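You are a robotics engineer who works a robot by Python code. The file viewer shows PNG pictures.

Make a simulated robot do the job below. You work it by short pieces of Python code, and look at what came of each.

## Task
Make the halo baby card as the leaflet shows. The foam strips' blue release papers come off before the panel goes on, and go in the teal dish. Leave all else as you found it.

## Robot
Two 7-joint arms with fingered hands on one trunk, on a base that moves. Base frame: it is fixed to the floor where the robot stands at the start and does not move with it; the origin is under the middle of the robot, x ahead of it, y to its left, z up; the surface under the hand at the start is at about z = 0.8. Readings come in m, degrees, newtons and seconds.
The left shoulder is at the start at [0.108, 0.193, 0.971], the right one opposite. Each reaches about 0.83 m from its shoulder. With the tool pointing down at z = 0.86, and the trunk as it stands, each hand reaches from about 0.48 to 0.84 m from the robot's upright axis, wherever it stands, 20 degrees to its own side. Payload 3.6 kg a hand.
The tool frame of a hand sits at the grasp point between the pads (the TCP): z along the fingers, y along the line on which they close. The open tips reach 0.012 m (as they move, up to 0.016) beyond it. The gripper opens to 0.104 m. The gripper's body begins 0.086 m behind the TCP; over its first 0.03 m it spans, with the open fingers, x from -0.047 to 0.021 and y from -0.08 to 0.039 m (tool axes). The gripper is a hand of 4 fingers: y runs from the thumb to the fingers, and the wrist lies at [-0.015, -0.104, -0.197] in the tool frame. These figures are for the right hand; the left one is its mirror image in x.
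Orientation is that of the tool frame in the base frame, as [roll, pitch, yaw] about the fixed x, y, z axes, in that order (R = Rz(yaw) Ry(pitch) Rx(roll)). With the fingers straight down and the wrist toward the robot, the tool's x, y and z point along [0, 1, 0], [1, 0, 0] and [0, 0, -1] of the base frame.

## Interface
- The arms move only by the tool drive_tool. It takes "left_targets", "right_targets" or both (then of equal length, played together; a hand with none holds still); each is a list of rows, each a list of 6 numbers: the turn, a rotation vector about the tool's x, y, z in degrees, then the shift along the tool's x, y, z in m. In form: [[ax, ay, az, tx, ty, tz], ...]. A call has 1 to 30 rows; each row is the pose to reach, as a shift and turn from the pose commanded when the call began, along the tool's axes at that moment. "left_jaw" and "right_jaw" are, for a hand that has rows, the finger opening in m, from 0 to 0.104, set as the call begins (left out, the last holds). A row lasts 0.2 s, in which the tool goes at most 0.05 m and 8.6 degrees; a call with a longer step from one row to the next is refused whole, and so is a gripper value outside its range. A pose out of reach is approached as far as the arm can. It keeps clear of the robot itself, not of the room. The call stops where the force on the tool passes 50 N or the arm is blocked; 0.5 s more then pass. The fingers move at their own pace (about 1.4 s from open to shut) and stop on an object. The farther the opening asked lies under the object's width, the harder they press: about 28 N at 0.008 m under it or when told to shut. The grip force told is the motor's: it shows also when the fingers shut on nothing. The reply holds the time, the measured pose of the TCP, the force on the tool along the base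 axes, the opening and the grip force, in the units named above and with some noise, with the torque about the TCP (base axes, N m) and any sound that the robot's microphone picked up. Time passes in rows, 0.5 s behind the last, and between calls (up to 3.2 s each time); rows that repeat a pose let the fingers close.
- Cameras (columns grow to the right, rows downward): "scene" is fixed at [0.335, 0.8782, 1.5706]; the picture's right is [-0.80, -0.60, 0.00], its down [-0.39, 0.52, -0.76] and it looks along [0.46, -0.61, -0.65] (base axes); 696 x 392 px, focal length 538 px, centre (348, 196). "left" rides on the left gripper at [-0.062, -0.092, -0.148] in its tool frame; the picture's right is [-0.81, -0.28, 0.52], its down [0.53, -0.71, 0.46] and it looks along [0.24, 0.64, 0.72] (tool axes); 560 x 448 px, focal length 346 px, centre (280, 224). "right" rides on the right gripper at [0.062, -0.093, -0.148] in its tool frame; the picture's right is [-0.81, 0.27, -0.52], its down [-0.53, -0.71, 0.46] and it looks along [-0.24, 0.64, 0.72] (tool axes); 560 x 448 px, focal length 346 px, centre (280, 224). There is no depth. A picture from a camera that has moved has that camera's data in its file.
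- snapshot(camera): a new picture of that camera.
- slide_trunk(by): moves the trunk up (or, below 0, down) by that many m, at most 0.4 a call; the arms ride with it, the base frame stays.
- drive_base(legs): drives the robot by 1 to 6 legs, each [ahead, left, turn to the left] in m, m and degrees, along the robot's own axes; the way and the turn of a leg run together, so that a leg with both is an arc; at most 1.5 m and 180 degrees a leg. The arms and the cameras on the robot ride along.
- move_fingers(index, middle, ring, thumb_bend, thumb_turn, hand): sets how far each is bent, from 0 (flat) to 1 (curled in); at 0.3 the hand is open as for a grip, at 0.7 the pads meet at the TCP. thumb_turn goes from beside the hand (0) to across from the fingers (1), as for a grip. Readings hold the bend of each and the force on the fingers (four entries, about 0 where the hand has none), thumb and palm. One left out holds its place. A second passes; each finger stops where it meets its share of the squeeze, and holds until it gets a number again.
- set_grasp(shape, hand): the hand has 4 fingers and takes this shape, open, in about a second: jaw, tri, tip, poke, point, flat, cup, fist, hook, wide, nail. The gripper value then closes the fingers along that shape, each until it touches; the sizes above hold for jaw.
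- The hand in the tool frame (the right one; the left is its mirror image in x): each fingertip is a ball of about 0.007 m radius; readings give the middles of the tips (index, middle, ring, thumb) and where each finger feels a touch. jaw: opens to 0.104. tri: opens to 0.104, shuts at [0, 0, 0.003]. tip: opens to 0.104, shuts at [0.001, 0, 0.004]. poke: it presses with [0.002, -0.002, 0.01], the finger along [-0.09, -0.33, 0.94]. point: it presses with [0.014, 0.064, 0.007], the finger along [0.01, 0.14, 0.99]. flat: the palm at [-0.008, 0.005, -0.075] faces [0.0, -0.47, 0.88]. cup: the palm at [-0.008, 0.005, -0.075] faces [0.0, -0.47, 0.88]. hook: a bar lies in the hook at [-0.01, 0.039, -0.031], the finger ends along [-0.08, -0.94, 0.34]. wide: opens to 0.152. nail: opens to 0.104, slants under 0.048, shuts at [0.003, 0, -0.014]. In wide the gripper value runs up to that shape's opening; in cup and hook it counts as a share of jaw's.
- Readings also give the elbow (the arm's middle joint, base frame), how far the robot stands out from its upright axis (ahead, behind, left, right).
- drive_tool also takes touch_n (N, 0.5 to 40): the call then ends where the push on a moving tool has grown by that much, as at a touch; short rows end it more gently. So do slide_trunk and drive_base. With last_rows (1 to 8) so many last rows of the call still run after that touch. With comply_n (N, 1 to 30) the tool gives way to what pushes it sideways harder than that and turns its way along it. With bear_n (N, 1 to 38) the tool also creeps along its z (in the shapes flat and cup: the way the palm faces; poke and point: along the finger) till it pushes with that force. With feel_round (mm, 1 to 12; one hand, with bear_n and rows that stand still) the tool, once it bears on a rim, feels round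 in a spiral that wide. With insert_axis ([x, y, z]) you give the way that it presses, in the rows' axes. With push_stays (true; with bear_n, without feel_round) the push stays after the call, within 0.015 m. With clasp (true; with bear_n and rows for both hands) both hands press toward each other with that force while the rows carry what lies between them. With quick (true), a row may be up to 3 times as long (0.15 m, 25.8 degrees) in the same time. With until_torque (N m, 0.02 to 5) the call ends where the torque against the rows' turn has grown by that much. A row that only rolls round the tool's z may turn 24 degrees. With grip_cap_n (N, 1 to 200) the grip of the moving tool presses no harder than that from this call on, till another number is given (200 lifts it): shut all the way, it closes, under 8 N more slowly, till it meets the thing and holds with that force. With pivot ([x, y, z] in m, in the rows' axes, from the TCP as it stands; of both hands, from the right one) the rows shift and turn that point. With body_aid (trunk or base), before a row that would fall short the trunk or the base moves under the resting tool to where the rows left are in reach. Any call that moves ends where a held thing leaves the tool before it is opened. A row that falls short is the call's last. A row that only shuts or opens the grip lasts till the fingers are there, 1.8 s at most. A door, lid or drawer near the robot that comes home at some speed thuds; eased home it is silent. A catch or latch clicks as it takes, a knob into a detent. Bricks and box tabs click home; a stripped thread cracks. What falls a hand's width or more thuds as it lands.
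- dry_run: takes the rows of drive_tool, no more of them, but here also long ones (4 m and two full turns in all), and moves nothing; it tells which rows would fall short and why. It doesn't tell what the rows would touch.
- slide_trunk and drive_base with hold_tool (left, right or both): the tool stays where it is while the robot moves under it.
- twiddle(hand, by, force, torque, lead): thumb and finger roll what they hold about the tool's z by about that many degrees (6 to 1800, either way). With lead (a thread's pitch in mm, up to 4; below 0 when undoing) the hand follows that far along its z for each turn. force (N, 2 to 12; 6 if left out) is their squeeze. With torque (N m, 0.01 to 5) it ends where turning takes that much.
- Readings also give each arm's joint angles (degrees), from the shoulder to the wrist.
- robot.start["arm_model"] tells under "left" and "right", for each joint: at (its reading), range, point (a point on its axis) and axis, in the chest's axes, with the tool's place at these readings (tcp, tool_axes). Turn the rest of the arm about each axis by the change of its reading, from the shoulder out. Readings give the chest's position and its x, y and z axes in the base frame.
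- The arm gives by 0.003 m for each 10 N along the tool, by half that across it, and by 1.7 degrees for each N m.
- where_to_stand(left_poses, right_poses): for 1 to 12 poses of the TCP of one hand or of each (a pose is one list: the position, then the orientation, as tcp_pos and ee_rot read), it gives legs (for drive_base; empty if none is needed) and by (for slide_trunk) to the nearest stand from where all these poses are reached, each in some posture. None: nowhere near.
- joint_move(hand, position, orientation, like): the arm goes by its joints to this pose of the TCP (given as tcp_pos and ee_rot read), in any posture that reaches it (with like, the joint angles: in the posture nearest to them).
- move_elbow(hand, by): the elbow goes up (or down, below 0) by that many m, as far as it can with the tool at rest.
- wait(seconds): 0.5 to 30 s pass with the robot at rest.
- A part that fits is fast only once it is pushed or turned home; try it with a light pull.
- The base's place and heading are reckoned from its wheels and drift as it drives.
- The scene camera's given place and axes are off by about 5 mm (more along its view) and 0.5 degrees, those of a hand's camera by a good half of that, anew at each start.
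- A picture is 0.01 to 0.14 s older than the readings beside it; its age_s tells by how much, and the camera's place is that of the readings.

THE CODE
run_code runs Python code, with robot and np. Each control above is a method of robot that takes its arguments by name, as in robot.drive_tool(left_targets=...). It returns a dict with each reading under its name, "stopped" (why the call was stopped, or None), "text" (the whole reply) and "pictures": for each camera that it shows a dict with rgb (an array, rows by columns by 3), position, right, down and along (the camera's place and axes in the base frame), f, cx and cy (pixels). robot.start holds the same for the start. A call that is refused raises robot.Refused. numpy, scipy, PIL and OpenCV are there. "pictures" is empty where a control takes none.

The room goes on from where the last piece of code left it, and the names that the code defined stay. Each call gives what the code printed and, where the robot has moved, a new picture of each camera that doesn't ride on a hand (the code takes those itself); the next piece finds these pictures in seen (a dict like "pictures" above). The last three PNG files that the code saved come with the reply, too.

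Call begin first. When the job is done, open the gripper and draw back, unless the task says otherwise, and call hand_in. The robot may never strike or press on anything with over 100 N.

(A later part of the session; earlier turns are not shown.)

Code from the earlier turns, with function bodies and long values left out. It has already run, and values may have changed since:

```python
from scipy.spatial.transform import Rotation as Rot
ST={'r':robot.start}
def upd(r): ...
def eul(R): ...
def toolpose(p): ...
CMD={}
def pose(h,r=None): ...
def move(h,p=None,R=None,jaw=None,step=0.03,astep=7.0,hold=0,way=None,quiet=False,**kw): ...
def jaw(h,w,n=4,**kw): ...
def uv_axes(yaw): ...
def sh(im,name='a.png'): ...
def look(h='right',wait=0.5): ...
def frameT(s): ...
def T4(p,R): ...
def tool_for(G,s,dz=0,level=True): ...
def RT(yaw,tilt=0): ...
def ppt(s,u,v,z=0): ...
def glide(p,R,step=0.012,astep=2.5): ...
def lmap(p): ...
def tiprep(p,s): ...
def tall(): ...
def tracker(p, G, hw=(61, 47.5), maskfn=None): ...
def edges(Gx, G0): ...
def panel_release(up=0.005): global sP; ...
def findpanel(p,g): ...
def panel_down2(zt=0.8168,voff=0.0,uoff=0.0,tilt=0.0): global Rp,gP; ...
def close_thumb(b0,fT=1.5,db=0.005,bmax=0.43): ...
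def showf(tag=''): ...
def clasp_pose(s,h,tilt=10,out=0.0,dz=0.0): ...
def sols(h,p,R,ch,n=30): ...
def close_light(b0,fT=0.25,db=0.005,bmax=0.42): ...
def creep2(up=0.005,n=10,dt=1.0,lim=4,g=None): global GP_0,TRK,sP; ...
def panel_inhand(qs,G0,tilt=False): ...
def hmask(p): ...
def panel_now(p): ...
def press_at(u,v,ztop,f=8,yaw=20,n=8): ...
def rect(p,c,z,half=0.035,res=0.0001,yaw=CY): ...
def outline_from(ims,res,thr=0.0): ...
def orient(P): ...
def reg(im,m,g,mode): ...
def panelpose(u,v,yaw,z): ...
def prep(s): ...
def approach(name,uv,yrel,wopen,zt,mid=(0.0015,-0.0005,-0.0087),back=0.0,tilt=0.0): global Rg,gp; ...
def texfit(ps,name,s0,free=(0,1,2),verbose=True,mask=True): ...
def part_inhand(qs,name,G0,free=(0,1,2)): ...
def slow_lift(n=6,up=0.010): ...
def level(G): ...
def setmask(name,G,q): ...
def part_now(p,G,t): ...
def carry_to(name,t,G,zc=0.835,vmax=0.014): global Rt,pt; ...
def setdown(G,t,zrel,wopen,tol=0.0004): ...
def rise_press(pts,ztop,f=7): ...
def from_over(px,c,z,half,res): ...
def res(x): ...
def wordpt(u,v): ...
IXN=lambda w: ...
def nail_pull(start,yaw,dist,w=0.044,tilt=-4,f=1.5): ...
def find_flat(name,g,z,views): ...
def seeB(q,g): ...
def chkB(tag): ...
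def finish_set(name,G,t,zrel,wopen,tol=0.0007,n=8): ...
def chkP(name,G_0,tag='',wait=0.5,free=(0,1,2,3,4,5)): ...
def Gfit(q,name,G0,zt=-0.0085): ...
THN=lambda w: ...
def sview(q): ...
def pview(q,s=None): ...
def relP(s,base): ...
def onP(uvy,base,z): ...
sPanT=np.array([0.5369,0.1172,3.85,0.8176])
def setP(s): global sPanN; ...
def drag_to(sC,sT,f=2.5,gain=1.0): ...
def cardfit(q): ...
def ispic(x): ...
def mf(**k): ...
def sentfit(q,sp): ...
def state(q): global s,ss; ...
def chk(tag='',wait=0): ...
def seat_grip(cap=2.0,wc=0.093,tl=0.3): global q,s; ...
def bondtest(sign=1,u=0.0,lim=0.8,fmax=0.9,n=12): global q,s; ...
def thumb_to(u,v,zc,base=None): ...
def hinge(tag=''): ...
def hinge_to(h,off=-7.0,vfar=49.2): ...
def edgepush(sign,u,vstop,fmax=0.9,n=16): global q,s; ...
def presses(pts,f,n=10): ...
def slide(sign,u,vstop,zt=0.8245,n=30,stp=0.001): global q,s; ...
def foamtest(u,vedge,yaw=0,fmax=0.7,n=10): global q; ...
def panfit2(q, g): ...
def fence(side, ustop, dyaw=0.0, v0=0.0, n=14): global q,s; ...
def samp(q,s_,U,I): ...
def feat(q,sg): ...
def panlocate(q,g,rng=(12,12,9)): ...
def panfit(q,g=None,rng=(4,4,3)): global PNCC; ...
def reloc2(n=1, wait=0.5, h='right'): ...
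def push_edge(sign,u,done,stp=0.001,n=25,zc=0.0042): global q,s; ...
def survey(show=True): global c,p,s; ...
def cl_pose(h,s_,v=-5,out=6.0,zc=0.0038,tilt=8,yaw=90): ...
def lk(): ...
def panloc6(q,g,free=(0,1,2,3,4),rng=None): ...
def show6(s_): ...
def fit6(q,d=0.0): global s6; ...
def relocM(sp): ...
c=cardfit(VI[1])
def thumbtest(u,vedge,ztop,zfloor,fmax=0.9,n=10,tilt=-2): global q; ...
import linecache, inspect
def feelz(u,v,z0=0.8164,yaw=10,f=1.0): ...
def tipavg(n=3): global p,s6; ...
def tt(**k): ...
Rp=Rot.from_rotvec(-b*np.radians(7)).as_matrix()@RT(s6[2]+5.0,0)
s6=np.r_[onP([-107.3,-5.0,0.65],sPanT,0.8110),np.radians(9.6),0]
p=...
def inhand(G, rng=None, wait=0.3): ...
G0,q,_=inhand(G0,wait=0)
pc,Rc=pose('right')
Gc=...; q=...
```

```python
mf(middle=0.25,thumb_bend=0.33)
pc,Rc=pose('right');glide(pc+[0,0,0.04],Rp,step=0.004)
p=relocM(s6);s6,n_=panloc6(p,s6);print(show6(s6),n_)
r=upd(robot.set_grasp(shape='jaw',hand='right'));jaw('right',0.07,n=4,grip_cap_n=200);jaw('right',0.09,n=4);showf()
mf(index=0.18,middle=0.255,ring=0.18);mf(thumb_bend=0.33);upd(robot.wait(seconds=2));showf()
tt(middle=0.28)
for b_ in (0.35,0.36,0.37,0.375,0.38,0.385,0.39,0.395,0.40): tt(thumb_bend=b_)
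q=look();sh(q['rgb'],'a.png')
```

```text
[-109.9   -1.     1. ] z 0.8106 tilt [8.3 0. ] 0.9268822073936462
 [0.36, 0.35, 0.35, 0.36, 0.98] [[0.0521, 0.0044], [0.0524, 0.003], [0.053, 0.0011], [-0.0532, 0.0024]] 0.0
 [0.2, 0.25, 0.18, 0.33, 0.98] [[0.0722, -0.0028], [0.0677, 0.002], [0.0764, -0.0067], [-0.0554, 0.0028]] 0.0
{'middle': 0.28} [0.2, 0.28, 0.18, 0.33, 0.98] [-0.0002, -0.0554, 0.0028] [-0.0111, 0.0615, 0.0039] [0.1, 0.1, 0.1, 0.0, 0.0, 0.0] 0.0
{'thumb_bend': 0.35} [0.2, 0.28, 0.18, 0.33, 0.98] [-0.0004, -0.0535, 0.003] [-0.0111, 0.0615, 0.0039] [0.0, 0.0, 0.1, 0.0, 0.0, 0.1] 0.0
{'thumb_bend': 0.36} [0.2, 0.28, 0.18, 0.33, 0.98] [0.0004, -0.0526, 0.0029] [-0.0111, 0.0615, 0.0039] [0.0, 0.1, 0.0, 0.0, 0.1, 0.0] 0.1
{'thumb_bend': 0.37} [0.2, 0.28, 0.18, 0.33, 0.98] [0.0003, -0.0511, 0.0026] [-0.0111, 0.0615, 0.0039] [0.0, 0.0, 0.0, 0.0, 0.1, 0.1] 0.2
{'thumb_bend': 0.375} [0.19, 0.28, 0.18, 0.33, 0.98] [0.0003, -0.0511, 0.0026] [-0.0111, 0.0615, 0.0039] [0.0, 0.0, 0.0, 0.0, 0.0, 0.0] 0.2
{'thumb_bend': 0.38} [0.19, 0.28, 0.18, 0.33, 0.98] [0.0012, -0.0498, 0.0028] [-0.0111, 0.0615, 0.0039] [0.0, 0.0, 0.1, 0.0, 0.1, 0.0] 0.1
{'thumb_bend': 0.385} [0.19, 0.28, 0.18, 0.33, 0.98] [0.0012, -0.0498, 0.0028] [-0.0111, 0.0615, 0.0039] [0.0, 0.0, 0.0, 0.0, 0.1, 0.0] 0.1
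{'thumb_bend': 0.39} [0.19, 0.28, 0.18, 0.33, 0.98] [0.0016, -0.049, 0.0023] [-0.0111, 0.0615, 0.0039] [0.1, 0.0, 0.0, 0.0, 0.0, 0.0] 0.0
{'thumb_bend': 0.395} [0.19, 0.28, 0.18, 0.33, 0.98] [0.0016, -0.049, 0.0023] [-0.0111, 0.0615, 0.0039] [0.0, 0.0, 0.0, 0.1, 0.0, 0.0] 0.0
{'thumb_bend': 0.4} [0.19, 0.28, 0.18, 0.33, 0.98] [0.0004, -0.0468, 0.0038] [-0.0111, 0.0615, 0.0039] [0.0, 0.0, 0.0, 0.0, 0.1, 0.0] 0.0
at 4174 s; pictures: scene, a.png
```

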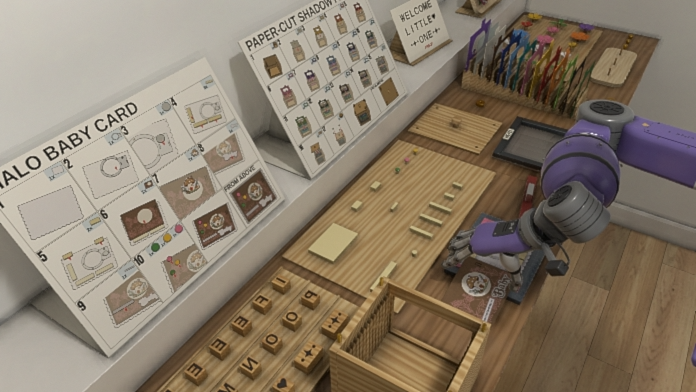

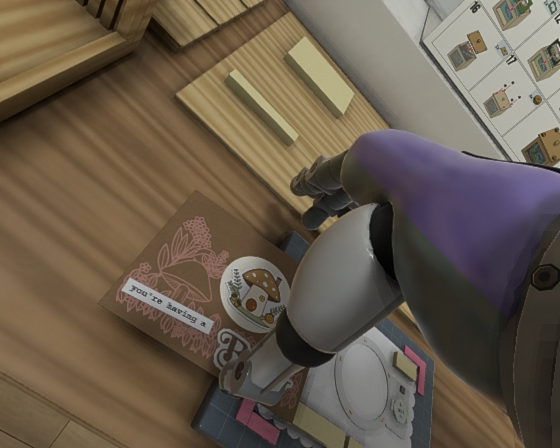

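```python
tt(thumb_bend=0.315)
for k in range(2):
    p=relocM(s6);s6,n_=panloc6(p,s6);print(show6(s6),n_)
a,b=uv_axes(s6[2])
Rp=Rot.from_rotvec(-b*np.radians(3)).as_matrix()@RT(s6[2]+5.7,0);Rp=Rot.from_rotvec(a*np.radians(0.4)).as_matrix()@Rp
tM=np.array(ST['r']['right_fingertips'][1]);tT=np.array([0.001,-0.0498,0.003])
print((Rp@tM)[2],(Rp@tT)[2])
P=ppt(s6,1.2,49.3+6.8+2.5);gP=np.array([P[0],P[1],0.8088])-Rp@tM
move('right',gP+[0,0,0.02],Rp,step=0.006,astep=2,quiet=True)
for dz in (0.014,0.010,0.006):
    move('right',gP+[0,0,dz],Rp,step=0.003,quiet=True);p=relocM(s6);print(dz,tiprep(p,np.r_[s6[:3],0.8100])[[1,2,3]].tolist(),ST['r']['right_finger forces'],(pose('right')[0]-gP).round(4))
for dz in (0.004,0.003,0.002,0.001):
    r=move('right',gP+[0,0,dz],Rp,step=0.002,quiet=True)
    if max(r['right_finger forces'])>0.3: print('touch at',dz,r['right_finger forces'],r.get('right_touch'));break
def tipflat(n=2):
    global p,s6
    T=[]
    for k in range(n):
        p=relocM(s6);s6,n_=panloc6(p,s6);T.append(tiprep(p,np.r_[s6[:3],0.8100])[[1,3]])
    T=np.mean(T,0);print(show6(s6),T.round(1).tolist(),ST['r']['right_finger forces'],ST['r']['right_tcp_pos'][2]);return T
T=tipflat(2)
```

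```text
{'thumb_bend': 0.315} [0.19, 0.28, 0.18, 0.33, 0.98] [-0.0003, -0.058, 0.0021] [-0.0111, 0.0615, 0.0039] [0.1, 0.1, 0.1, 0.0, 0.1, 0.1] 0.0
[-110.    -0.9    0.8] z 0.8105 tilt [8.5 0. ] 0.9249181747436523
[-109.9   -0.9    0.8] z 0.8105 tilt [8.5 0. ] 0.9245758652687073
-0.0032012653422718446 -0.0031356788413560905
0.014 [[2.0, 57.6, 13.0], [18.6, 74.2, 24.6], [3.1, -62.4, 13.9]] [0.0, 0.1, 0.0, 0.1, 0.0, 0.1] [-0.0009 -0.0009  0.0141]
0.01 [[-3.1, 59.2, 7.2], [13.6, 75.9, 18.6], [-1.9, -60.8, 8.7]] [0.0, 0.0, 0.0, 0.0, 0.0, 0.0] [0.0003 0.0042 0.0086]
0.006 [[5.2, 58.1, 7.3], [21.8, 74.7, 19.0], [6.4, -61.9, 7.9]] [0.0, 0.0, 0.0, 0.0, 0.0, 0.0] [-0.0002 -0.0041  0.0083]
[-109.6   -1.1    0.5] z 0.8106 tilt [9.3 0. ] [[-0.6, 58.8, -0.4], [1.2, -61.2, 0.4]] [0.0, 0.0, 0.1, 0.0, 0.0, 0.0] 0.8119
at 4185 s; pictures: scene
```

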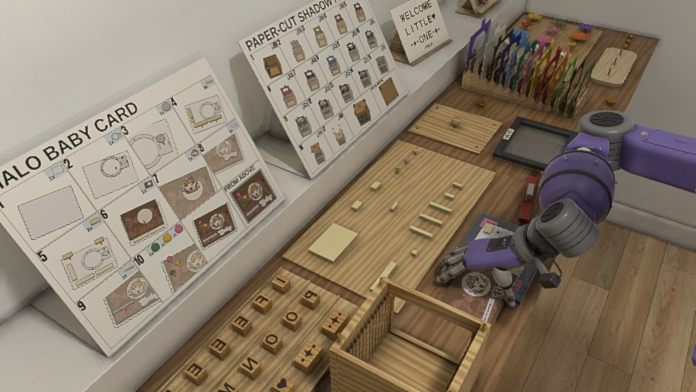

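```python
pc,Rc=pose('right');move('right',pc+[0,0,-0.0009]+0.0011*a-0.0015*b,Rp,step=0.0005,quiet=True)
T=tipflat(2)
if max(ST['r']['right_finger forces'])<0.25:
    bT=close_light(0.33,fT=0.25,bmax=0.41);T=tipflat(1);tall();sh(p['rgb'],'a.png')
```

```text
[-109.4   -1.     0.7] z 0.8107 tilt [9.2 0. ] [[0.9, 58.2, -1.2], [2.4, -61.8, -0.1]] [0.0, 0.3, 0.1, 0.0, 0.0, 0.0] 0.8106
at 4187 s; pictures: scene
```

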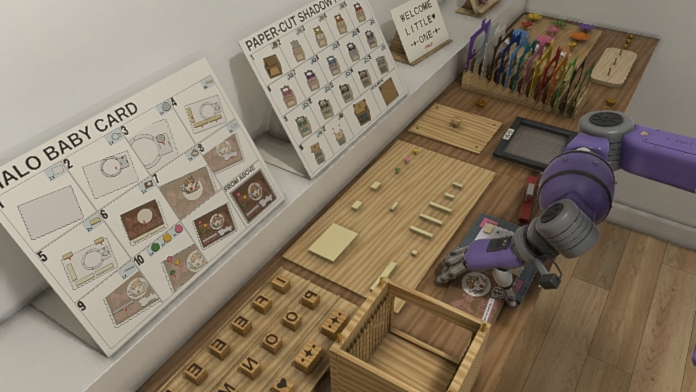

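```python
def ffs(n=3):
    F=[];Z=[]
    for k in range(n): r=upd(robot.wait(seconds=0.5));F.append(r['right_finger forces']);Z.append(r['right_tcp_pos'])
    print(np.mean(F,0).round(2),np.mean(Z,0).round(4),r['right_fingertips'][1],r['right_fingertips'][3],r.get('right_touch'));return np.mean(F,0)
F=ffs()
for k in range(3):
    if F[1]<0.1: break
    upd(robot.drive_tool(right_targets=[[0,0,0,0,0,-0.0003]]));CMD['right']=(CMD['right'][0]+[0,0,0.0003],CMD['right'][1]);F=ffs()
T=tipflat(2)
```

```text
[0.03 0.27 0.07 0.03 0.03 0.07] [0.5214 0.2346 0.8106] [-0.0111, 0.0615, 0.0039] [-0.0003, -0.058, 0.0021] None
[0.07 0.2  0.03 0.03 0.03 0.03] [0.5214 0.2346 0.8106] [-0.0111, 0.0615, 0.0039] [-0.0003, -0.058, 0.0021] None
[0.03 0.2  0.   0.   0.1  0.03] [0.5214 0.2346 0.8106] [-0.0111, 0.0615, 0.0039] [-0.0003, -0.058, 0.0021] None
[0.   0.17 0.1  0.07 0.   0.03] [0.5214 0.2346 0.8106] [-0.0111, 0.0615, 0.0039] [-0.0003, -0.058, 0.0021] None
[-109.4   -1.     0.7] z 0.8107 tilt [9.2 0. ] [[0.9, 58.2, -1.2], [2.4, -61.8, -0.2]] [0.0, 0.2, 0.1, 0.0, 0.0, 0.0] 0.8106
at 4195 s; pictures: scene
```

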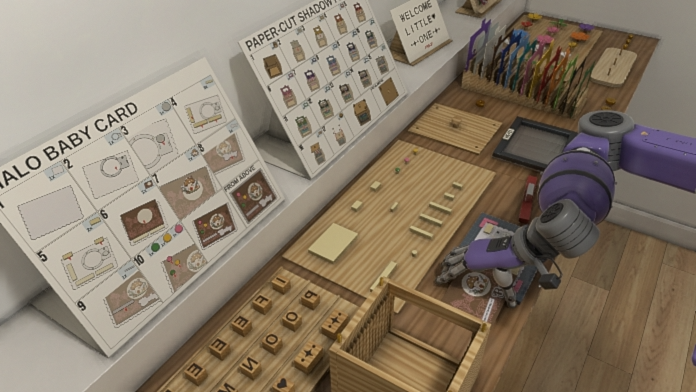

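```python
for b_ in (0.335,0.35,0.36,0.37,0.375,0.38,0.385,0.39,0.395,0.40):
    r=tt(thumb_bend=b_);f=r['right_finger forces']
    if f[4]>=0.2 or f[1]>0.6: break
ffs(2);T=tipflat(1);sh(p['rgb'],'a.png')
```

```text
{'thumb_bend': 0.335} [0.18, 0.28, 0.18, 0.33, 0.98] [-0.0001, -0.0561, 0.003] [-0.0111, 0.0615, 0.0039] [0.0, 0.2, 0.1, 0.0, 0.1, 0.0] 0.1
{'thumb_bend': 0.35} [0.18, 0.28, 0.18, 0.33, 0.98] [0.0, -0.0542, 0.0023] [-0.0111, 0.0615, 0.0039] [0.0, 0.2, 0.1, 0.0, 0.0, 0.1] 0.3
{'thumb_bend': 0.36} [0.18, 0.28, 0.18, 0.33, 0.98] [-0.0009, -0.0523, 0.003] [-0.0111, 0.0615, 0.0039] [0.0, 0.2, 0.0, 0.0, 0.0, 0.0] 0.0
{'thumb_bend': 0.37} [0.18, 0.28, 0.18, 0.33, 0.98] [-0.0001, -0.0512, 0.0027] [-0.0111, 0.0615, 0.0039] [0.0, 0.3, 0.0, 0.0, 0.0, 0.0] 0.0
{'thumb_bend': 0.375} [0.18, 0.28, 0.18, 0.33, 0.98] [-0.0001, -0.0512, 0.0027] [-0.0111, 0.0615, 0.0039] [0.1, 0.3, 0.1, 0.1, 0.0, 0.1] 0.8
{'thumb_bend': 0.38} [0.18, 0.28, 0.18, 0.34, 0.98] [0.0009, -0.0508, 0.0026] [-0.0113, 0.0625, 0.0029] [0.0, 0.1, 0.0, 0.0, 0.4, 0.0] 0.4
[0.   0.1  0.1  0.05 0.1  0.05] [0.5214 0.2346 0.8105] [-0.0107, 0.0632, 0.0033] [0.0009, -0.0508, 0.0026] None
[-110.1    2.8   -0.2] z 0.8105 tilt [8.8 0. ] [[0.0, 56.0, -0.8], [2.0, -58.6, -0.9]] [0.1, 0.1, 0.0, 0.0, 0.1, 0.0] 0.8105
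at 4202 s; pictures: scene, a.png
```

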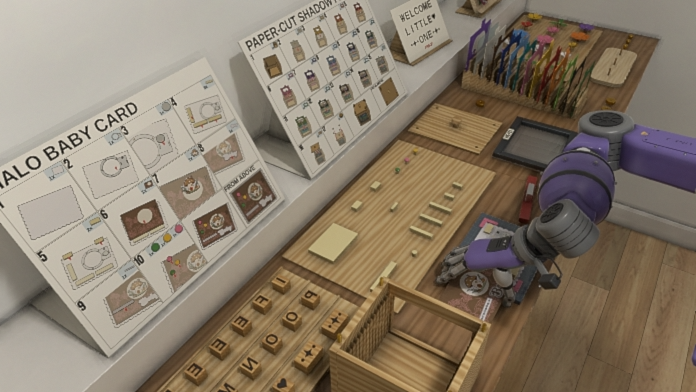

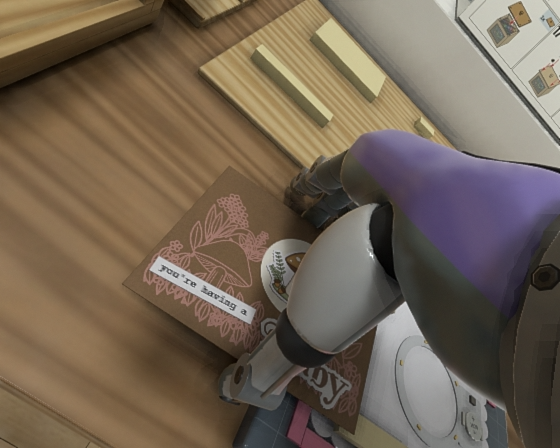

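```python
for b_ in (0.385,0.39,0.395,0.40):
    r=tt(thumb_bend=b_);F=ffs(2)
    if min(F[1],F[4])>=0.2 or max(F)>0.5: break
T=tipflat(1)
```

```text
{'thumb_bend': 0.385} [0.18, 0.28, 0.18, 0.34, 0.98] [0.0009, -0.0508, 0.0026] [-0.0107, 0.0632, 0.0033] [0.0, 0.2, 0.1, 0.0, 0.1, 0.0] 0.6
[0.   0.1  0.   0.05 0.1  0.  ] [0.5214 0.2346 0.8105] [-0.0107, 0.0632, 0.0033] [0.0009, -0.0508, 0.0026] None
{'thumb_bend': 0.39} [0.18, 0.28, 0.18, 0.34, 0.98] [0.0014, -0.0511, 0.0033] [-0.0107, 0.0632, 0.0033] [0.1, 0.0, 0.0, 0.1, 0.0, 0.1] 0.2
[0.   0.2  0.   0.   0.05 0.05] [0.5214 0.2346 0.8105] [-0.0107, 0.0632, 0.0033] [0.0014, -0.0511, 0.0033] None
{'thumb_bend': 0.395} [0.18, 0.28, 0.18, 0.34, 0.98] [0.0, -0.0495, 0.0026] [-0.0107, 0.0632, 0.0033] [0.0, 0.3, 0.0, 0.1, 0.0, 0.1] 0.2
[0.05 0.15 0.   0.   0.1  0.05] [0.5214 0.2346 0.8106] [-0.0107, 0.0632, 0.0033] [-0.0001, -0.0524, 0.0037] None
{'thumb_bend': 0.4} [0.18, 0.28, 0.18, 0.33, 0.98] [-0.0003, -0.0509, 0.0031] [-0.0107, 0.0632, 0.0033] [0.0, 0.2, 0.0, 0.0, 0.1, 0.1] 0.6
[0.05 0.1  0.   0.05 0.2  0.  ] [0.5214 0.2346 0.8107] [-0.0107, 0.0632, 0.0033] [0.0004, -0.0522, 0.0039] None
[-110.4    2.8   -0.1] z 0.8104 tilt [8.4 0. ] [[0.2, 56.0, -0.7], [1.5, -57.7, -1.0]] [0.0, 0.2, 0.0, 0.0, 0.2, 0.0] 0.8107
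at 4210 s; pictures: scene
```

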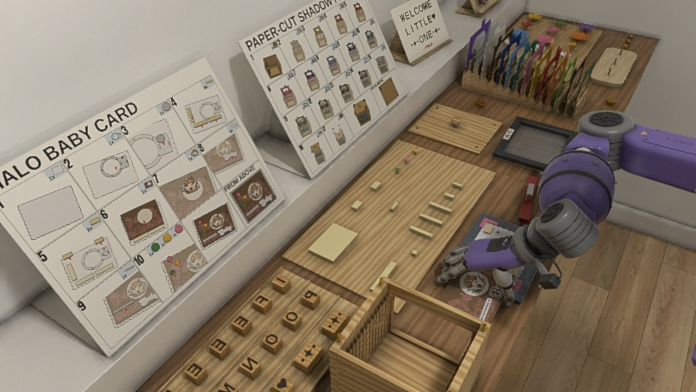

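```python
for b_ in (0.405,0.41,0.415):
    r=tt(thumb_bend=b_);F=ffs(2)
    if min(F[1],F[4])>=0.24 or max(F)>0.5: break
p=relocM(s6);s6,n_=panloc6(p,s6);G0=np.linalg.inv(T4(*toolpose(p)))@frameT(s6);TRK=tracker(p,G0);GP_0=G0
pc,Rc=pose('right');glide(pc+[0,0,0.004],Rp,step=0.001)
for k in range(6): q=chk(str(k),wait=0.8 if k else 0)
tall();sh(q['rgb'],'a.png')
```

```text
{'thumb_bend': 0.405} [0.18, 0.28, 0.18, 0.33, 0.98] [0.0014, -0.0498, 0.0028] [-0.0107, 0.0632, 0.0033] [0.0, 0.1, 0.0, 0.0, 0.1, 0.0] 0.0
[0.05 0.15 0.05 0.   0.2  0.05] [0.5214 0.2346 0.8107] [-0.0104, 0.0615, 0.0044] [0.0007, -0.0525, 0.0017] None
{'thumb_bend': 0.41} [0.18, 0.28, 0.18, 0.33, 0.98] [0.0004, -0.0497, 0.0037] [-0.0104, 0.0615, 0.0044] [0.0, 0.2, 0.1, 0.0, 0.2, 0.1] 0.1
[0.   0.2  0.   0.05 0.2  0.  ] [0.5214 0.2346 0.8107] [-0.0115, 0.0633, 0.0046] [0.0012, -0.0521, 0.0024] None
{'thumb_bend': 0.415} [0.18, 0.28, 0.18, 0.33, 0.98] [0.0003, -0.0511, 0.003] [-0.0117, 0.0619, 0.0037] [0.1, 0.0, 0.0, 0.0, 0.1, 0.0] 0.2
[0.05 0.2  0.   0.1  0.3  0.  ] [0.5214 0.2346 0.8107] [-0.0108, 0.0619, 0.0038] [0.0006, -0.0508, 0.0023] None
0 near 4.4 far 4.6 dx 0.5 dy 0.2 yaw -0.2 roll -0.7 e 0.04 [0.0, 0.1, 0.1, 0.0, 0.3, 0.0] [0.5214, 0.2342, 0.8151] [0.5, 1.0, -0.2] []
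1 near 4.1 far 4.4 dx 0.6 dy 0.0 yaw -0.2 roll -0.6 e 0.04 [0.1, 0.0, 0.0, 0.0, 0.0, 0.0] [0.5213, 0.2345, 0.8148] [-0.8, 0.0, 0.1] []
2 near 4.1 far 4.4 dx 0.7 dy 0.1 yaw -0.1 roll -0.6 e 0.04 [0.0, 0.1, 0.1, 0.0, 0.1, 0.0] [0.5213, 0.2344, 0.8148] [-0.2, 0.6, 0.4] []
3 near 4.1 far 4.4 dx 0.7 dy 0.0 yaw -0.2 roll -0.6 e 0.04 [0.0, 0.0, 0.0, 0.0, 0.0, 0.1] [0.5213, 0.2344, 0.8148] [0.1, 0.2, -0.5] []
4 near 3.9 far 4.4 dx 0.8 dy 0.7 yaw -0.2 roll -0.6 e 0.04 [0.1, 0.4, 0.1, 0.0, 0.4, 0.0] [0.5213, 0.2344, 0.8149] [-0.3, -1.4, 0.2] []
5 near 4.1 far 4.4 dx 0.9 dy 0.6 yaw -0.2 roll -0.6 e 0.04 [0.0, 0.3, 0.0, 0.0, 0.5, 0.0] [0.5213, 0.2344, 0.8149] [0.2, 0.5, -0.2] []
w 0.1087 gf 0.2 ff [0.0, 0.3, 0.0, 0.0, 0.5, 0.0] F [0.2, 0.5, -0.2] 
 touch [None, [-0.0098, 0.0558, 0.0049], None, [0.0001, -0.0419, 0.0036]] 
 tips [[0.0078, 0.0735, -0.0054], [-0.0107, 0.0623, 0.0038], [-0.0299, 0.0764, -0.0067], [0.001, -0.0489, 0.0032]] None
Traceback (most recent call last):
  File "code437", line 7, in <module>
    tall();sh(q['rgb'],'a.png')
              ~^^^^^^^
TypeError: tuple indices must be integers or slices, not str
at 4224 s; pictures: scene
```

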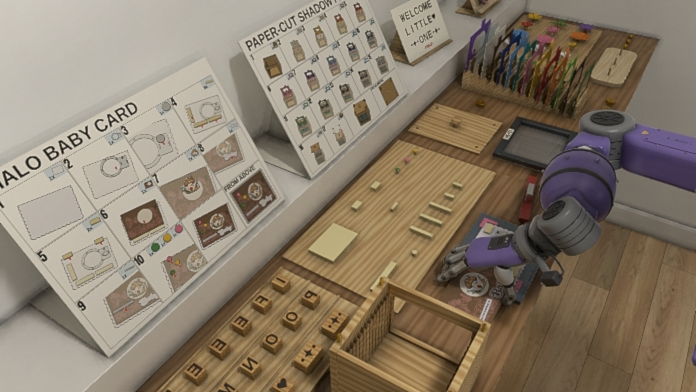

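```python
mf(middle=0.25,thumb_bend=0.33)
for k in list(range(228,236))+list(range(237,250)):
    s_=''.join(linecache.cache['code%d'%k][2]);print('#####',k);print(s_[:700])
```

```text
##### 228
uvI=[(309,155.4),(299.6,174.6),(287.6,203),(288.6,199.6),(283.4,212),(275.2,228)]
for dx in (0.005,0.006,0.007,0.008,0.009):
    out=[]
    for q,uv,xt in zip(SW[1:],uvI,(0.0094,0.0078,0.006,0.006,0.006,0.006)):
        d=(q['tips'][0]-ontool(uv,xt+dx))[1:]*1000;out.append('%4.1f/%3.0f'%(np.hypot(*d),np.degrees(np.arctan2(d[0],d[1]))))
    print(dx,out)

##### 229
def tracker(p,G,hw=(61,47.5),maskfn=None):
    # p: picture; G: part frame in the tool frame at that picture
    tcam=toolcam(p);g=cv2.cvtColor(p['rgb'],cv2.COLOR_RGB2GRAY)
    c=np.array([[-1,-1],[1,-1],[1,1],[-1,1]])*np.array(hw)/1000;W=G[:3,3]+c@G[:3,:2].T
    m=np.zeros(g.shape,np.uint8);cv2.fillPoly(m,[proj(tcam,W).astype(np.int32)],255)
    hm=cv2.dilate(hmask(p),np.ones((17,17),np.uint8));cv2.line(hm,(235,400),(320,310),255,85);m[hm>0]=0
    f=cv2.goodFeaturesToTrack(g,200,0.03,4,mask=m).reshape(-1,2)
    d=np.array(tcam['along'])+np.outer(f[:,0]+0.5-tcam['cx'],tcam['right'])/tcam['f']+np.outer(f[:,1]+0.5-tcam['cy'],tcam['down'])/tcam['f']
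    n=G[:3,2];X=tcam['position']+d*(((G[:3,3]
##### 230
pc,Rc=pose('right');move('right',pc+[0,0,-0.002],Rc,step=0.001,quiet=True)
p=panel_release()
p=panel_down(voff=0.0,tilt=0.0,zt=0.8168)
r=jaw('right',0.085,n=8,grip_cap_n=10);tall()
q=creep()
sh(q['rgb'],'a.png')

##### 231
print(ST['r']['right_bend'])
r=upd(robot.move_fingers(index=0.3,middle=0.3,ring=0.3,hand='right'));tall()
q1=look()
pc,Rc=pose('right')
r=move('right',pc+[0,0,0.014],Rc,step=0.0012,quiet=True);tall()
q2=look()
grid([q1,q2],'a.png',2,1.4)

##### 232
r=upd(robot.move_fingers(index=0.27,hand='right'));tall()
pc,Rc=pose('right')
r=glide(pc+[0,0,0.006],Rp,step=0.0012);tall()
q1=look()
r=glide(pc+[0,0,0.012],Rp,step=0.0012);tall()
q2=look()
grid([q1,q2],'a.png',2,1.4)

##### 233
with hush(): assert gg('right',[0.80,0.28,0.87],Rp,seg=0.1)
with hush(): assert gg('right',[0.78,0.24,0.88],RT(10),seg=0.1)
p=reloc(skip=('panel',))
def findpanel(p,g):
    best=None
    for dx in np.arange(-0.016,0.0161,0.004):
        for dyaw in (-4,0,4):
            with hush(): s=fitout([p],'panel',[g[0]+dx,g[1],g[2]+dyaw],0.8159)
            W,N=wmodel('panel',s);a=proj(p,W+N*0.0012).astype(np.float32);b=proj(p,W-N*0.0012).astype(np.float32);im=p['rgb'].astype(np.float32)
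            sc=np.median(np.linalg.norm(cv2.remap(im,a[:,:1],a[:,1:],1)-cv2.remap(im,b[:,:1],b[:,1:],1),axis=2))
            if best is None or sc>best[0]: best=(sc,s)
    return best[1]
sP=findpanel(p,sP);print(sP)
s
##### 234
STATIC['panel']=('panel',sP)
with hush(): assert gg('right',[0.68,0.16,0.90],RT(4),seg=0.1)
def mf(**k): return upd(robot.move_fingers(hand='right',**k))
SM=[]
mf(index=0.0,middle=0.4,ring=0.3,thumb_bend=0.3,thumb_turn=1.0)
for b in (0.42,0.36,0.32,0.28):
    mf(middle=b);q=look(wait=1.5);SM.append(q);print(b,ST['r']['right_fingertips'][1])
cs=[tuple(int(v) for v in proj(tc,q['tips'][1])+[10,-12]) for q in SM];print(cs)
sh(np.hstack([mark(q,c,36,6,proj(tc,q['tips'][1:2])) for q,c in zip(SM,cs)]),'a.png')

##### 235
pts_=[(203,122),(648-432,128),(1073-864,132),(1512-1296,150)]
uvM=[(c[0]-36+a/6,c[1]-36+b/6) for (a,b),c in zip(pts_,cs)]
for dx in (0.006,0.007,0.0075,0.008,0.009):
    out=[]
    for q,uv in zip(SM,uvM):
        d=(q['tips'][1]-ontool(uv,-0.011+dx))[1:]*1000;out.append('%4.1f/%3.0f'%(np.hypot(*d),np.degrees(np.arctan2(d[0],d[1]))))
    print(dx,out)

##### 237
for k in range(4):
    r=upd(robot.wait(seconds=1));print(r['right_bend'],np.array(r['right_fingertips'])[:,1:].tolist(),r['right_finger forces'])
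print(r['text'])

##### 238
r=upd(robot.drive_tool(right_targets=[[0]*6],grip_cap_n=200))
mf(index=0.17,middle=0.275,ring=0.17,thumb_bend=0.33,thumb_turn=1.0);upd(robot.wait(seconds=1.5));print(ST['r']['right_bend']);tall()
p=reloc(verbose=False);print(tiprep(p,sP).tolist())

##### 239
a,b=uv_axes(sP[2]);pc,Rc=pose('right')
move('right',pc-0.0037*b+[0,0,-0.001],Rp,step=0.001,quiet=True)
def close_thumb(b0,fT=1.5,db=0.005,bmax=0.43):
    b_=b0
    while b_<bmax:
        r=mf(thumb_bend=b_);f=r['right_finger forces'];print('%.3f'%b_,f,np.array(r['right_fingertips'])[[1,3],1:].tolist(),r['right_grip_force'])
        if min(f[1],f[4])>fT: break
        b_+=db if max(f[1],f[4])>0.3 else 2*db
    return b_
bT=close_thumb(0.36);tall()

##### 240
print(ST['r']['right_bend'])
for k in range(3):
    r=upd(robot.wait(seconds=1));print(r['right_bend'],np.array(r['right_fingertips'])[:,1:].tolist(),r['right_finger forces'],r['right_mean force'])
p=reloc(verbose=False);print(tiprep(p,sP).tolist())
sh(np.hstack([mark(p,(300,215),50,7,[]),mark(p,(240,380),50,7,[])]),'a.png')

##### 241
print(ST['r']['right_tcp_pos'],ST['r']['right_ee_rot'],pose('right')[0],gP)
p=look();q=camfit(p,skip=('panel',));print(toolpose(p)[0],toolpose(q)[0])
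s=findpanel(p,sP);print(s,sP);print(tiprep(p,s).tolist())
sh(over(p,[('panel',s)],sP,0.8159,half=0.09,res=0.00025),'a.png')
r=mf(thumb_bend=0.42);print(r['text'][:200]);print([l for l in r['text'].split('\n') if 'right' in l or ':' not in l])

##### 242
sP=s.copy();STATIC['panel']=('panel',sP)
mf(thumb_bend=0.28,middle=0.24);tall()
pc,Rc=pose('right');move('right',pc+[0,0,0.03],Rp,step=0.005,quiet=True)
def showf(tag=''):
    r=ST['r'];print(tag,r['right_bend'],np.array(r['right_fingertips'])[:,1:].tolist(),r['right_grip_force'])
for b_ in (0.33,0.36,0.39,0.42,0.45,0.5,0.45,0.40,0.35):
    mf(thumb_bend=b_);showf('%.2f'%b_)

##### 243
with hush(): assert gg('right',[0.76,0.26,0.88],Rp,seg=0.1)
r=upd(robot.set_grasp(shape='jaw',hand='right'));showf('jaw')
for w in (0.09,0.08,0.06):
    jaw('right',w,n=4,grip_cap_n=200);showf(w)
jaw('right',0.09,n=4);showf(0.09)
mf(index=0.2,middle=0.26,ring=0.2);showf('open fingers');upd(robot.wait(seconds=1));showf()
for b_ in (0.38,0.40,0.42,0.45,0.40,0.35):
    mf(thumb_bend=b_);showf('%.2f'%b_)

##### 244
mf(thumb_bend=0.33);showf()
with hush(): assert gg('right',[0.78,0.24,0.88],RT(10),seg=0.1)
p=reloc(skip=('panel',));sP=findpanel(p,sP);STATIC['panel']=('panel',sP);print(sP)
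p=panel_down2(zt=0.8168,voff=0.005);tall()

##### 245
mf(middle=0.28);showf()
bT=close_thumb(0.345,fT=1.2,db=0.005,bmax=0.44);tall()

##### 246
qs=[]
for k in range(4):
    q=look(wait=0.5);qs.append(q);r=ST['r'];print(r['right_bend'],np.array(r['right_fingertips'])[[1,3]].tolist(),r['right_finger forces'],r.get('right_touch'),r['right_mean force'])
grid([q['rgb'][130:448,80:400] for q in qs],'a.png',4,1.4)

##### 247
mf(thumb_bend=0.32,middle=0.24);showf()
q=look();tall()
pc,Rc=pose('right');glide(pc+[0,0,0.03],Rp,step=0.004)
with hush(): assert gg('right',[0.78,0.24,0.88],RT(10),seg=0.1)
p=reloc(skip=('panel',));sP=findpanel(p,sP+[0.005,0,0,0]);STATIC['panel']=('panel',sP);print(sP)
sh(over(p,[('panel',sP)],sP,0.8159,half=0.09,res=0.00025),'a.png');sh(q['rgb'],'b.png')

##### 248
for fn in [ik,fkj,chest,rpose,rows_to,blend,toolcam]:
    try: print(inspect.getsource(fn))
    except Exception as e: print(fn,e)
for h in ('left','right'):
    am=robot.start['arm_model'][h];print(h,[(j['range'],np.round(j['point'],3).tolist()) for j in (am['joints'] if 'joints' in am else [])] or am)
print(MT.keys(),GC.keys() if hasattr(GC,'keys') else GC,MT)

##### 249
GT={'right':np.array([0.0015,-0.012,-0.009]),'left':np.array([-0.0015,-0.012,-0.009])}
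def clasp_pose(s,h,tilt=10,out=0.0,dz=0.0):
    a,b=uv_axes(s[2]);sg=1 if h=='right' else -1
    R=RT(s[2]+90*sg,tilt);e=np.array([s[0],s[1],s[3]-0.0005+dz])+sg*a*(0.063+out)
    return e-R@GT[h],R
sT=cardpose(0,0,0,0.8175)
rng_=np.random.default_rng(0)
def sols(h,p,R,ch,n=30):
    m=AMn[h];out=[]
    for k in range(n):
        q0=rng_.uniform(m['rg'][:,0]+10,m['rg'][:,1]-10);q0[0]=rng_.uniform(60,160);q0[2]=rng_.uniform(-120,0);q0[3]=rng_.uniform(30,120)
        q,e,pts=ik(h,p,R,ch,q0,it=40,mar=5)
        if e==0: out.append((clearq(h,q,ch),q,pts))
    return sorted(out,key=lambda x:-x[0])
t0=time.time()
at 4225 s; pictures: scene
```

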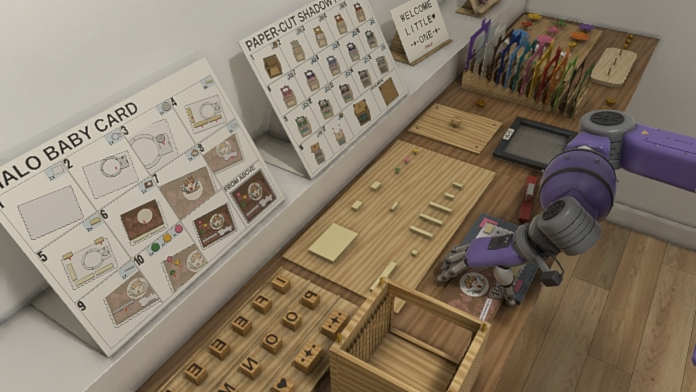

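```python
def regrip_prep(dzb=-0.0005,roll=3.0,uo=1.2,pitch=0.0):
    global Rp,gP,a,b,s6,p
    pc,Rc=pose('right');glide(np.r_[pc[:2],0.85],Rc,step=0.005)
    r=upd(robot.set_grasp(shape='jaw',hand='right'));jaw('right',0.07,n=4,grip_cap_n=200);jaw('right',0.09,n=4)
    mf(index=0.18,middle=0.255,ring=0.18);mf(thumb_bend=0.33);upd(robot.wait(seconds=2))
    for k in range(2): p=relocM(s6);s6,n_=panloc6(p,s6,rng=(4,4,3) if k==0 else None)
    print(show6(s6),n_);a,b=uv_axes(s6[2])
    Rp=Rot.from_rotvec(a*np.radians(pitch)).as_matrix()@Rot.from_rotvec(-b*np.radians(roll)).as_matrix()@RT(s6[2]+5.7,0)
    P=ppt(s6,uo,0.0);gP=np.array([P[0],P[1],0.8100+dzb])-Rp@np.array([-0.0055,0.0075,0.0033])+0.003*b
    move('right',gP+[0,0,0.02],Rp,step=0.006,astep=2,quiet=True)
    E=[]
    for dz in (0.016,0.012,0.008):
        move('right',gP+[0,0,dz],Rp,step=0.003,quiet=True);p=relocM(s6);E.append(pose('right')[0]-np.array(ST['r']['right_tcp_pos']))
    E=np.median(E,0);CMD['right']=(np.array(ST['r']['right_tcp_pos'])+E,pose('right')[1]);print('vision-raw',E.round(4))
    for dz in (0.005,0.003,0.002,0.001,0):
        r=move('right',gP+[0,0,dz],Rp,step=0.002,quiet=True)
        if max(r['right_finger forces'])>0.3: print('touch at',dz,r['right_finger forces'],r.get('right_touch'));break
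    return tipflat(1)
def flog(n=8):
    L=[]
    for k in range(n): r=upd(robot.wait(seconds=0.5));f=r['right_finger forces'];L.append('%.1f/%.1f'%(f[1],f[4]))
    print(' '.join(L),r.get('right_touch'))
T=regrip_prep()
tt(middle=0.28);bT=close_light(0.35);flog(12);T=tipflat(1)
```

```text
[-111.4    2.7   -1.1] z 0.8102 tilt [9.6 0. ] 0.912808895111084
vision-raw [ 0.0021 -0.0045  0.0005]
[-112.     2.3   -0.8] z 0.8106 tilt [9.1 0. ] [[1.8, 64.6, 2.0], [2.6, -59.3, 0.8]] [0.0, 0.1, 0.0, 0.0, 0.0, 0.0] 0.814
{'middle': 0.28} [0.18, 0.28, 0.18, 0.33, 0.98] [-0.0009, -0.0557, 0.0032] [-0.0102, 0.0634, 0.003] [0.1, 0.0, 0.0, 0.0, 0.0, 0.0] 0.0
0.350 [0.0, 0.0, 0.1, 0.1, 0.1, 0.0] [[0.0634, 0.003], [-0.0537, 0.0029]] 0.0 None
0.360 [0.1, 0.0, 0.0, 0.1, 0.1, 0.0] [[0.0634, 0.003], [-0.0519, 0.003]] 0.0 None
0.370 [0.1, 0.1, 0.1, 0.0, 0.0, 0.1] [[0.0634, 0.003], [-0.0509, 0.003]] 0.0 None
0.380 [0.0, 0.2, 0.0, 0.0, 0.3, 0.1] [[0.0634, 0.003], [-0.05, 0.0028]] 0.5 None
0.385 [0.1, 0.2, 0.0, 0.0, 0.2, 0.1] [[0.0634, 0.003], [-0.05, 0.0028]] 0.3 None
0.390 [0.1, 0.6, 0.0, 0.1, 0.5, 0.1] [[0.0634, 0.003], [-0.0502, 0.0023]] 0.4 [None, [-0.01, 0.0563, 0.0034], None, [-0.0007, -0.0419, 0.0027]]
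0.1/0.0 0.0/0.1 0.0/0.1 0.1/0.0 0.1/0.1 0.1/0.0 0.0/0.1 0.0/0.0 0.1/0.1 0.0/0.0 0.0/0.0 0.1/0.1 None
[-112.4    5.5   -1.1] z 0.8105 tilt [8.7 0. ] [[2.1, 56.0, 0.3], [2.5, -58.9, 0.3]] [0.0, 0.1, 0.0, 0.0, 0.0, 0.0] 0.8141
at 4256 s; pictures: scene
```

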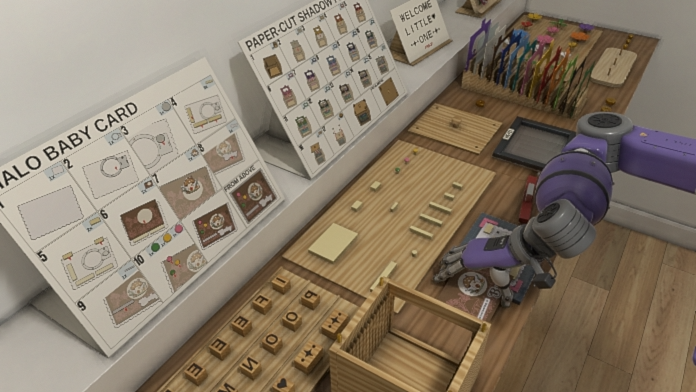

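```python
mf(middle=0.25,thumb_bend=0.33)
def regrip2(zraw=0.8128,roll=3.0,uo=1.2,voff=0.0005):
    global Rp,gP,a,b,s6,p
    pc,Rc=pose('right');glide(np.r_[pc[:2],0.85],Rc,step=0.005)
    r=upd(robot.set_grasp(shape='jaw',hand='right'));jaw('right',0.07,n=4,grip_cap_n=200);jaw('right',0.09,n=4)
    mf(index=0.18,middle=0.255,ring=0.18);mf(thumb_bend=0.33);upd(robot.wait(seconds=2))
    for k in range(2): p=relocM(s6);s6,n_=panloc6(p,s6,rng=(4,4,3) if k==0 else None)
    print(show6(s6),n_);a,b=uv_axes(s6[2])
    Rp=Rot.from_rotvec(-b*np.radians(roll)).as_matrix()@RT(s6[2]+5.7,0)
    P=ppt(s6,uo,0.0);gP=np.array([P[0],P[1],0.8095])-Rp@np.array([-0.0055,0.0075,0.0033])+voff*b
    move('right',gP+[0,0,0.02],Rp,step=0.006,astep=2,quiet=True)
    for dz in (0.014,0.008):
        move('right',gP+[0,0,dz],Rp,step=0.003,quiet=True);p=relocM(s6)
    print(tiprep(p,s6)[[1,3]].tolist())
    for k in range(8):
        dz=ST['r']['right_tcp_pos'][2]-zraw
        if dz<0.0004: break
        pc,Rc=pose('right');r=move('right',np.r_[gP[:2],pc[2]-min(0.002,dz)],Rp,step=0.002,quiet=True)
        if max(r['right_finger forces'])>0.3: print('touch',r['right_finger forces'],r.get('right_touch'));break
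    return tipflat(1)
def close_steady(b0=0.35,fT=0.2,bmax=0.41):
    b_=b0
    while b_<bmax:
        r=mf(thumb_bend=b_);F=[r['right_finger forces']]
        if b_>=0.365:
            for k in range(2): F.append(upd(robot.wait(seconds=0.5))['right_finger forces'])
        F=np.array(F)[:,[1,4]];print('%.3f'%b_,F.T.tolist(),ST['r']['right_fingertips'][3],ST['r'].get('right_touch'))
        if F.mean()>=fT or F.max()>0.45: break
        b_+=0.01 if b_<0.365 else (0.004 if F.mean()<0.1 else 0.002)
    return b_
T=regrip2()
tt(middle=0.28);bT=close_steady();flog(6)
```

```text
[-112.6    5.5   -1.4] z 0.8102 tilt [9.1 0. ] 0.9105903506278992
[[0.1, 61.3, 7.7], [3.8, -63.2, 7.5]]
[-112.2    5.5   -1.1] z 0.8102 tilt [8.5 0. ] [[0.7, 60.8, 0.8], [3.0, -63.7, 0.8]] [0.0, 0.0, 0.0, 0.0, 0.0, 0.0] 0.8114
{'middle': 0.28} [0.19, 0.28, 0.18, 0.33, 0.98] [-0.001, -0.0561, 0.0028] [-0.011, 0.0618, 0.0038] [0.0, 0.1, 0.0, 0.1, 0.1, 0.0] 0.0
0.350 [[0.0], [0.1]] [-0.0005, -0.0529, 0.0036] None
0.360 [[0.0], [0.0]] [0.0006, -0.0525, 0.0024] None
0.370 [[0.0, 0.0, 0.0], [0.2, 0.0, 0.0]] [-0.0002, -0.0512, 0.0023] None
0.374 [[0.0, 0.1, 0.0], [0.1, 0.0, 0.0]] [-0.0002, -0.0512, 0.0023] None
0.378 [[0.0, 0.0, 0.0], [0.0, 0.0, 0.0]] [-0.0002, -0.0512, 0.0023] None
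0.382 [[0.2, 0.0, 0.2], [0.2, 0.0, 0.2]] [0.0008, -0.05, 0.0029] None
0.384 [[0.2, 0.2, 0.1], [0.2, 0.3, 0.1]] [0.0008, -0.05, 0.0029] None
0.386 [[0.2, 0.2, 0.2], [0.2, 0.2, 0.2]] [0.0008, -0.05, 0.0029] None
0.388 [[0.3, 0.2, 0.2], [0.2, 0.2, 0.2]] [0.0008, -0.05, 0.0029] None
0.2/0.1 0.1/0.2 0.2/0.2 0.2/0.2 0.2/0.2 0.2/0.2 None
at 4294 s; pictures: scene
```

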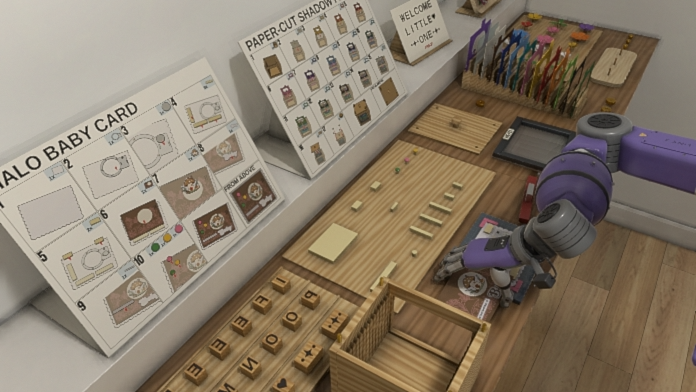

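```python
mf(thumb_bend=0.390);flog(4)
p=relocM(s6);s6,n_=panloc6(p,s6);print(tiprep(p,s6)[[1,3]].tolist());G0=np.linalg.inv(T4(*toolpose(p)))@frameT(s6);TRK=tracker(p,G0);GP_0=G0
pc,Rc=pose('right');glide(pc+[0,0,0.004],Rp,step=0.001)
for k in range(6): q,_=chk(str(k),wait=0.8 if k else 0)
tall();sh(q['rgb'],'a.png')
```

```text
0.4/0.3 0.3/0.3 0.4/0.4 0.3/0.3 None
[[2.8, 56.7, -1.6], [1.6, -58.1, -0.1]]
0 near 0.1 far 0.2 dx 0.0 dy 0.0 yaw -0.0 roll -1.5 e 0.03 [0.1, 0.3, 0.1, 0.0, 0.3, 0.1] [0.5248, 0.2362, 0.8155] [0.0, -0.1, -0.5] []
1 near 0.2 far 0.2 dx 0.0 dy 0.0 yaw 0.0 roll -1.8 e 0.03 [0.0, 0.2, 0.0, 0.0, 0.3, 0.0] [0.5247, 0.2363, 0.8155] [-0.2, 0.0, -0.8] []
2 near 0.2 far 0.2 dx 0.0 dy 0.0 yaw -0.0 roll -1.6 e 0.03 [0.0, 0.3, 0.0, 0.0, 0.4, 0.1] [0.5247, 0.2362, 0.8155] [0.0, -0.5, 0.4] []
3 near 0.2 far 0.2 dx 0.0 dy 0.0 yaw 0.0 roll -1.7 e 0.03 [0.0, 0.3, 0.0, 0.1, 0.4, 0.1] [0.5247, 0.2362, 0.8155] [-0.4, -0.3, -0.8] []
4 near 0.2 far 0.2 dx 0.0 dy 0.0 yaw -0.0 roll -1.7 e 0.03 [0.1, 0.3, 0.0, 0.0, 0.3, 0.0] [0.5247, 0.2362, 0.8155] [0.4, 0.6, 0.7] []
5 near 0.2 far 0.2 dx 0.0 dy 0.0 yaw 0.0 roll -1.7 e 0.03 [0.0, 0.2, 0.0, 0.0, 0.3, 0.0] [0.5247, 0.2362, 0.8155] [0.6, -0.2, -1.6] []
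w 0.1105 gf 0.2 ff [0.0, 0.2, 0.0, 0.0, 0.3, 0.0] F [0.6, -0.2, -1.6] 
 touch None 
 tips [[0.008, 0.0748, -0.0054], [-0.0117, 0.0641, 0.0043], [-0.0281, 0.0758, -0.0068], [0.0008, -0.05, 0.0029]] None
at 4302 s; pictures: scene, a.png
```

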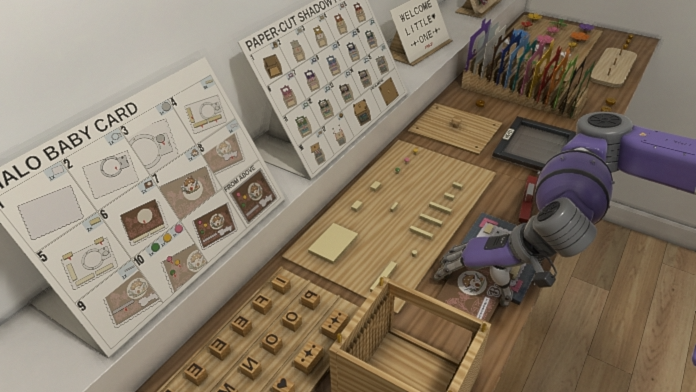

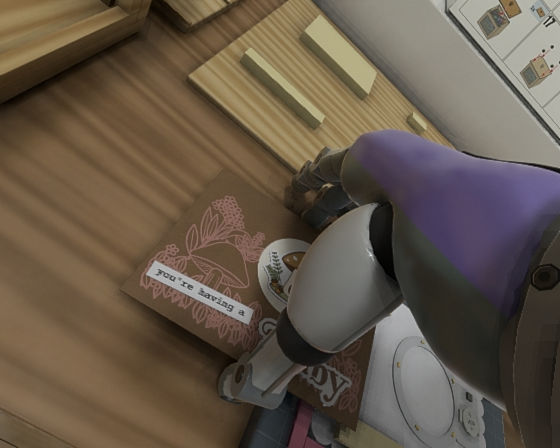

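```python
pc,Rc=pose('right')
for dz in (0.004,0.010):
    glide(pc+[0,0,dz],Rp,step=0.0015)
    for k in range(3): q,Gx=chk('%g'%dz,wait=0.6 if k else 0)
Gc,q,s_=inhand(G0,wait=0)
sh(q['rgb'],'a.png')
```

```text
0.004 near 0.2 far 0.2 dx 0.0 dy 0.0 yaw -0.0 roll -1.7 e 0.03 [0.1, 0.4, 0.0, 0.0, 0.3, 0.0] [0.5255, 0.2368, 0.8213] [-0.5, 0.4, 0.2] []
0.004 near 0.2 far 0.2 dx 0.0 dy 0.0 yaw 0.0 roll -1.7 e 0.03 [0.0, 0.2, 0.0, 0.1, 0.3, 0.1] [0.5254, 0.2368, 0.8212] [0.2, 0.0, 0.2] []
0.004 near 0.2 far 0.2 dx 0.0 dy 0.0 yaw -0.0 roll -1.7 e 0.03 [0.0, 0.3, 0.0, 0.0, 0.3, 0.0] [0.5254, 0.2368, 0.8212] [-0.5, 0.1, -0.9] []
0.01 near 0.2 far 0.2 dx 0.0 dy 0.0 yaw 0.0 roll -1.7 e 0.03 [0.0, 0.3, 0.0, 0.1, 0.3, 0.1] [0.5256, 0.2369, 0.8255] [0.3, 0.2, -0.7] []
0.01 near 0.2 far 0.2 dx 0.0 dy 0.0 yaw 0.0 roll -1.7 e 0.03 [0.0, 0.4, 0.1, 0.0, 0.4, 0.0] [0.5256, 0.2372, 0.8257] [0.1, -0.3, -0.4] []
0.01 near 0.2 far 0.2 dx 0.0 dy 0.0 yaw 0.0 roll -1.8 e 0.03 [0.1, 0.3, 0.0, 0.0, 0.3, 0.1] [0.5255, 0.2372, 0.8256] [0.3, -0.4, 0.1] []
ncc 0.93 tips [[3.4, 57.1, -0.6], [1.4, -57.6, -1.7]] tilt [ 9.4 -1.5] z 0.8227 [0.1, 0.3, 0.0, 0.0, 0.3, 0.1]
at 4307 s; pictures: scene, a.png
```

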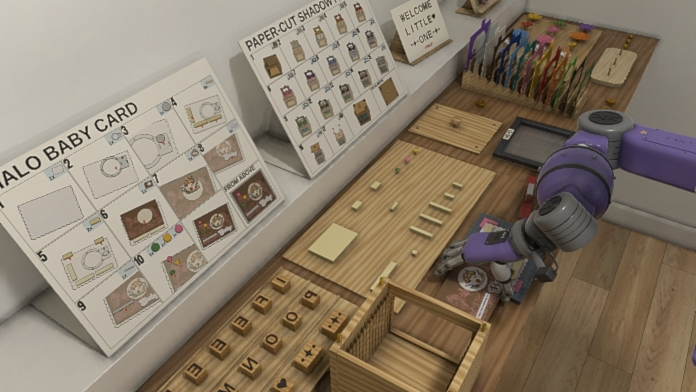

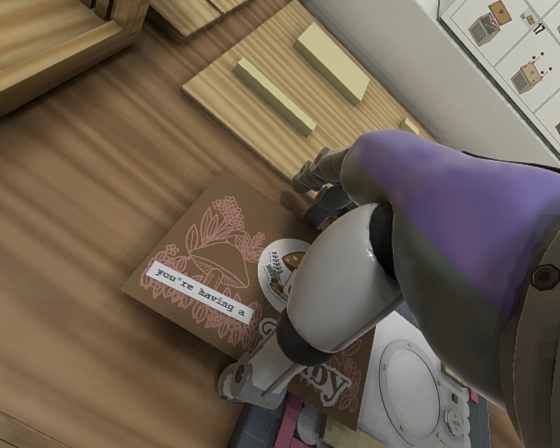

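```python
q,Gx=chk('now')
D=np.eye(4);D[:3,:3]=Rot.from_rotvec([0,np.radians(0.4),0]).as_matrix();GPn=Gx@D
print(c,relP(c,sPanT))
W=T4(*pose('right'))@GPn;print('panel now',W[:3,3].round(4),np.degrees(W[2,:2]).round(1))
sLev=np.array([W[0,3],W[1,3],s6[2],0.831]);pl,Rl=tool_for(GPn,sLev);print(pl,eul(Rl))
pc,Rc=pose('right');glide(pc+[0,0,0.005],Rc,step=0.002)
glide(pl,Rl,step=0.002,astep=1.2)
for k in range(2): q,Gx=chk('level',wait=0.6)
Gc,q,s_=inhand(GPn,wait=0)
sh(q['rgb'],'a.png')
```

```text
now near 0.2 far 0.2 dx 0.0 dy 0.0 yaw 0.0 roll -1.8 e 0.03 [0.1, 0.3, 0.0, 0.0, 0.3, 0.1] [0.5255, 0.2372, 0.8256] [0.3, -0.4, 0.1] []
[0.5381 0.1171 4.317  0.8122] [0.1973 1.2236 0.467 ]
panel now [0.5352 0.2301 0.8242] [10. -0.]
[0.5269 0.2317 0.8344] [179.3067  -6.997   98.0446]
level near 0.2 far 0.2 dx -0.0 dy -0.0 yaw 0.0 roll -1.7 e 0.03 [0.0, 0.2, 0.1, 0.0, 0.2, 0.0] [0.5265, 0.2359, 0.8332] [-0.2, -0.4, 0.2] []
level near 0.2 far 0.2 dx -0.0 dy -0.0 yaw -0.0 roll -1.7 e 0.03 [0.0, 0.2, 0.0, 0.1, 0.3, 0.0] [0.5265, 0.2359, 0.8333] [-0.2, 0.3, -0.3] []
ncc 0.95 tips [[2.5, 56.7, -1.2], [1.9, -58.0, -0.4]] tilt [ 1.6 -0.6] z 0.8320 [0.0, 0.2, 0.0, 0.1, 0.3, 0.0]
at 4311 s; pictures: scene, a.png
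```

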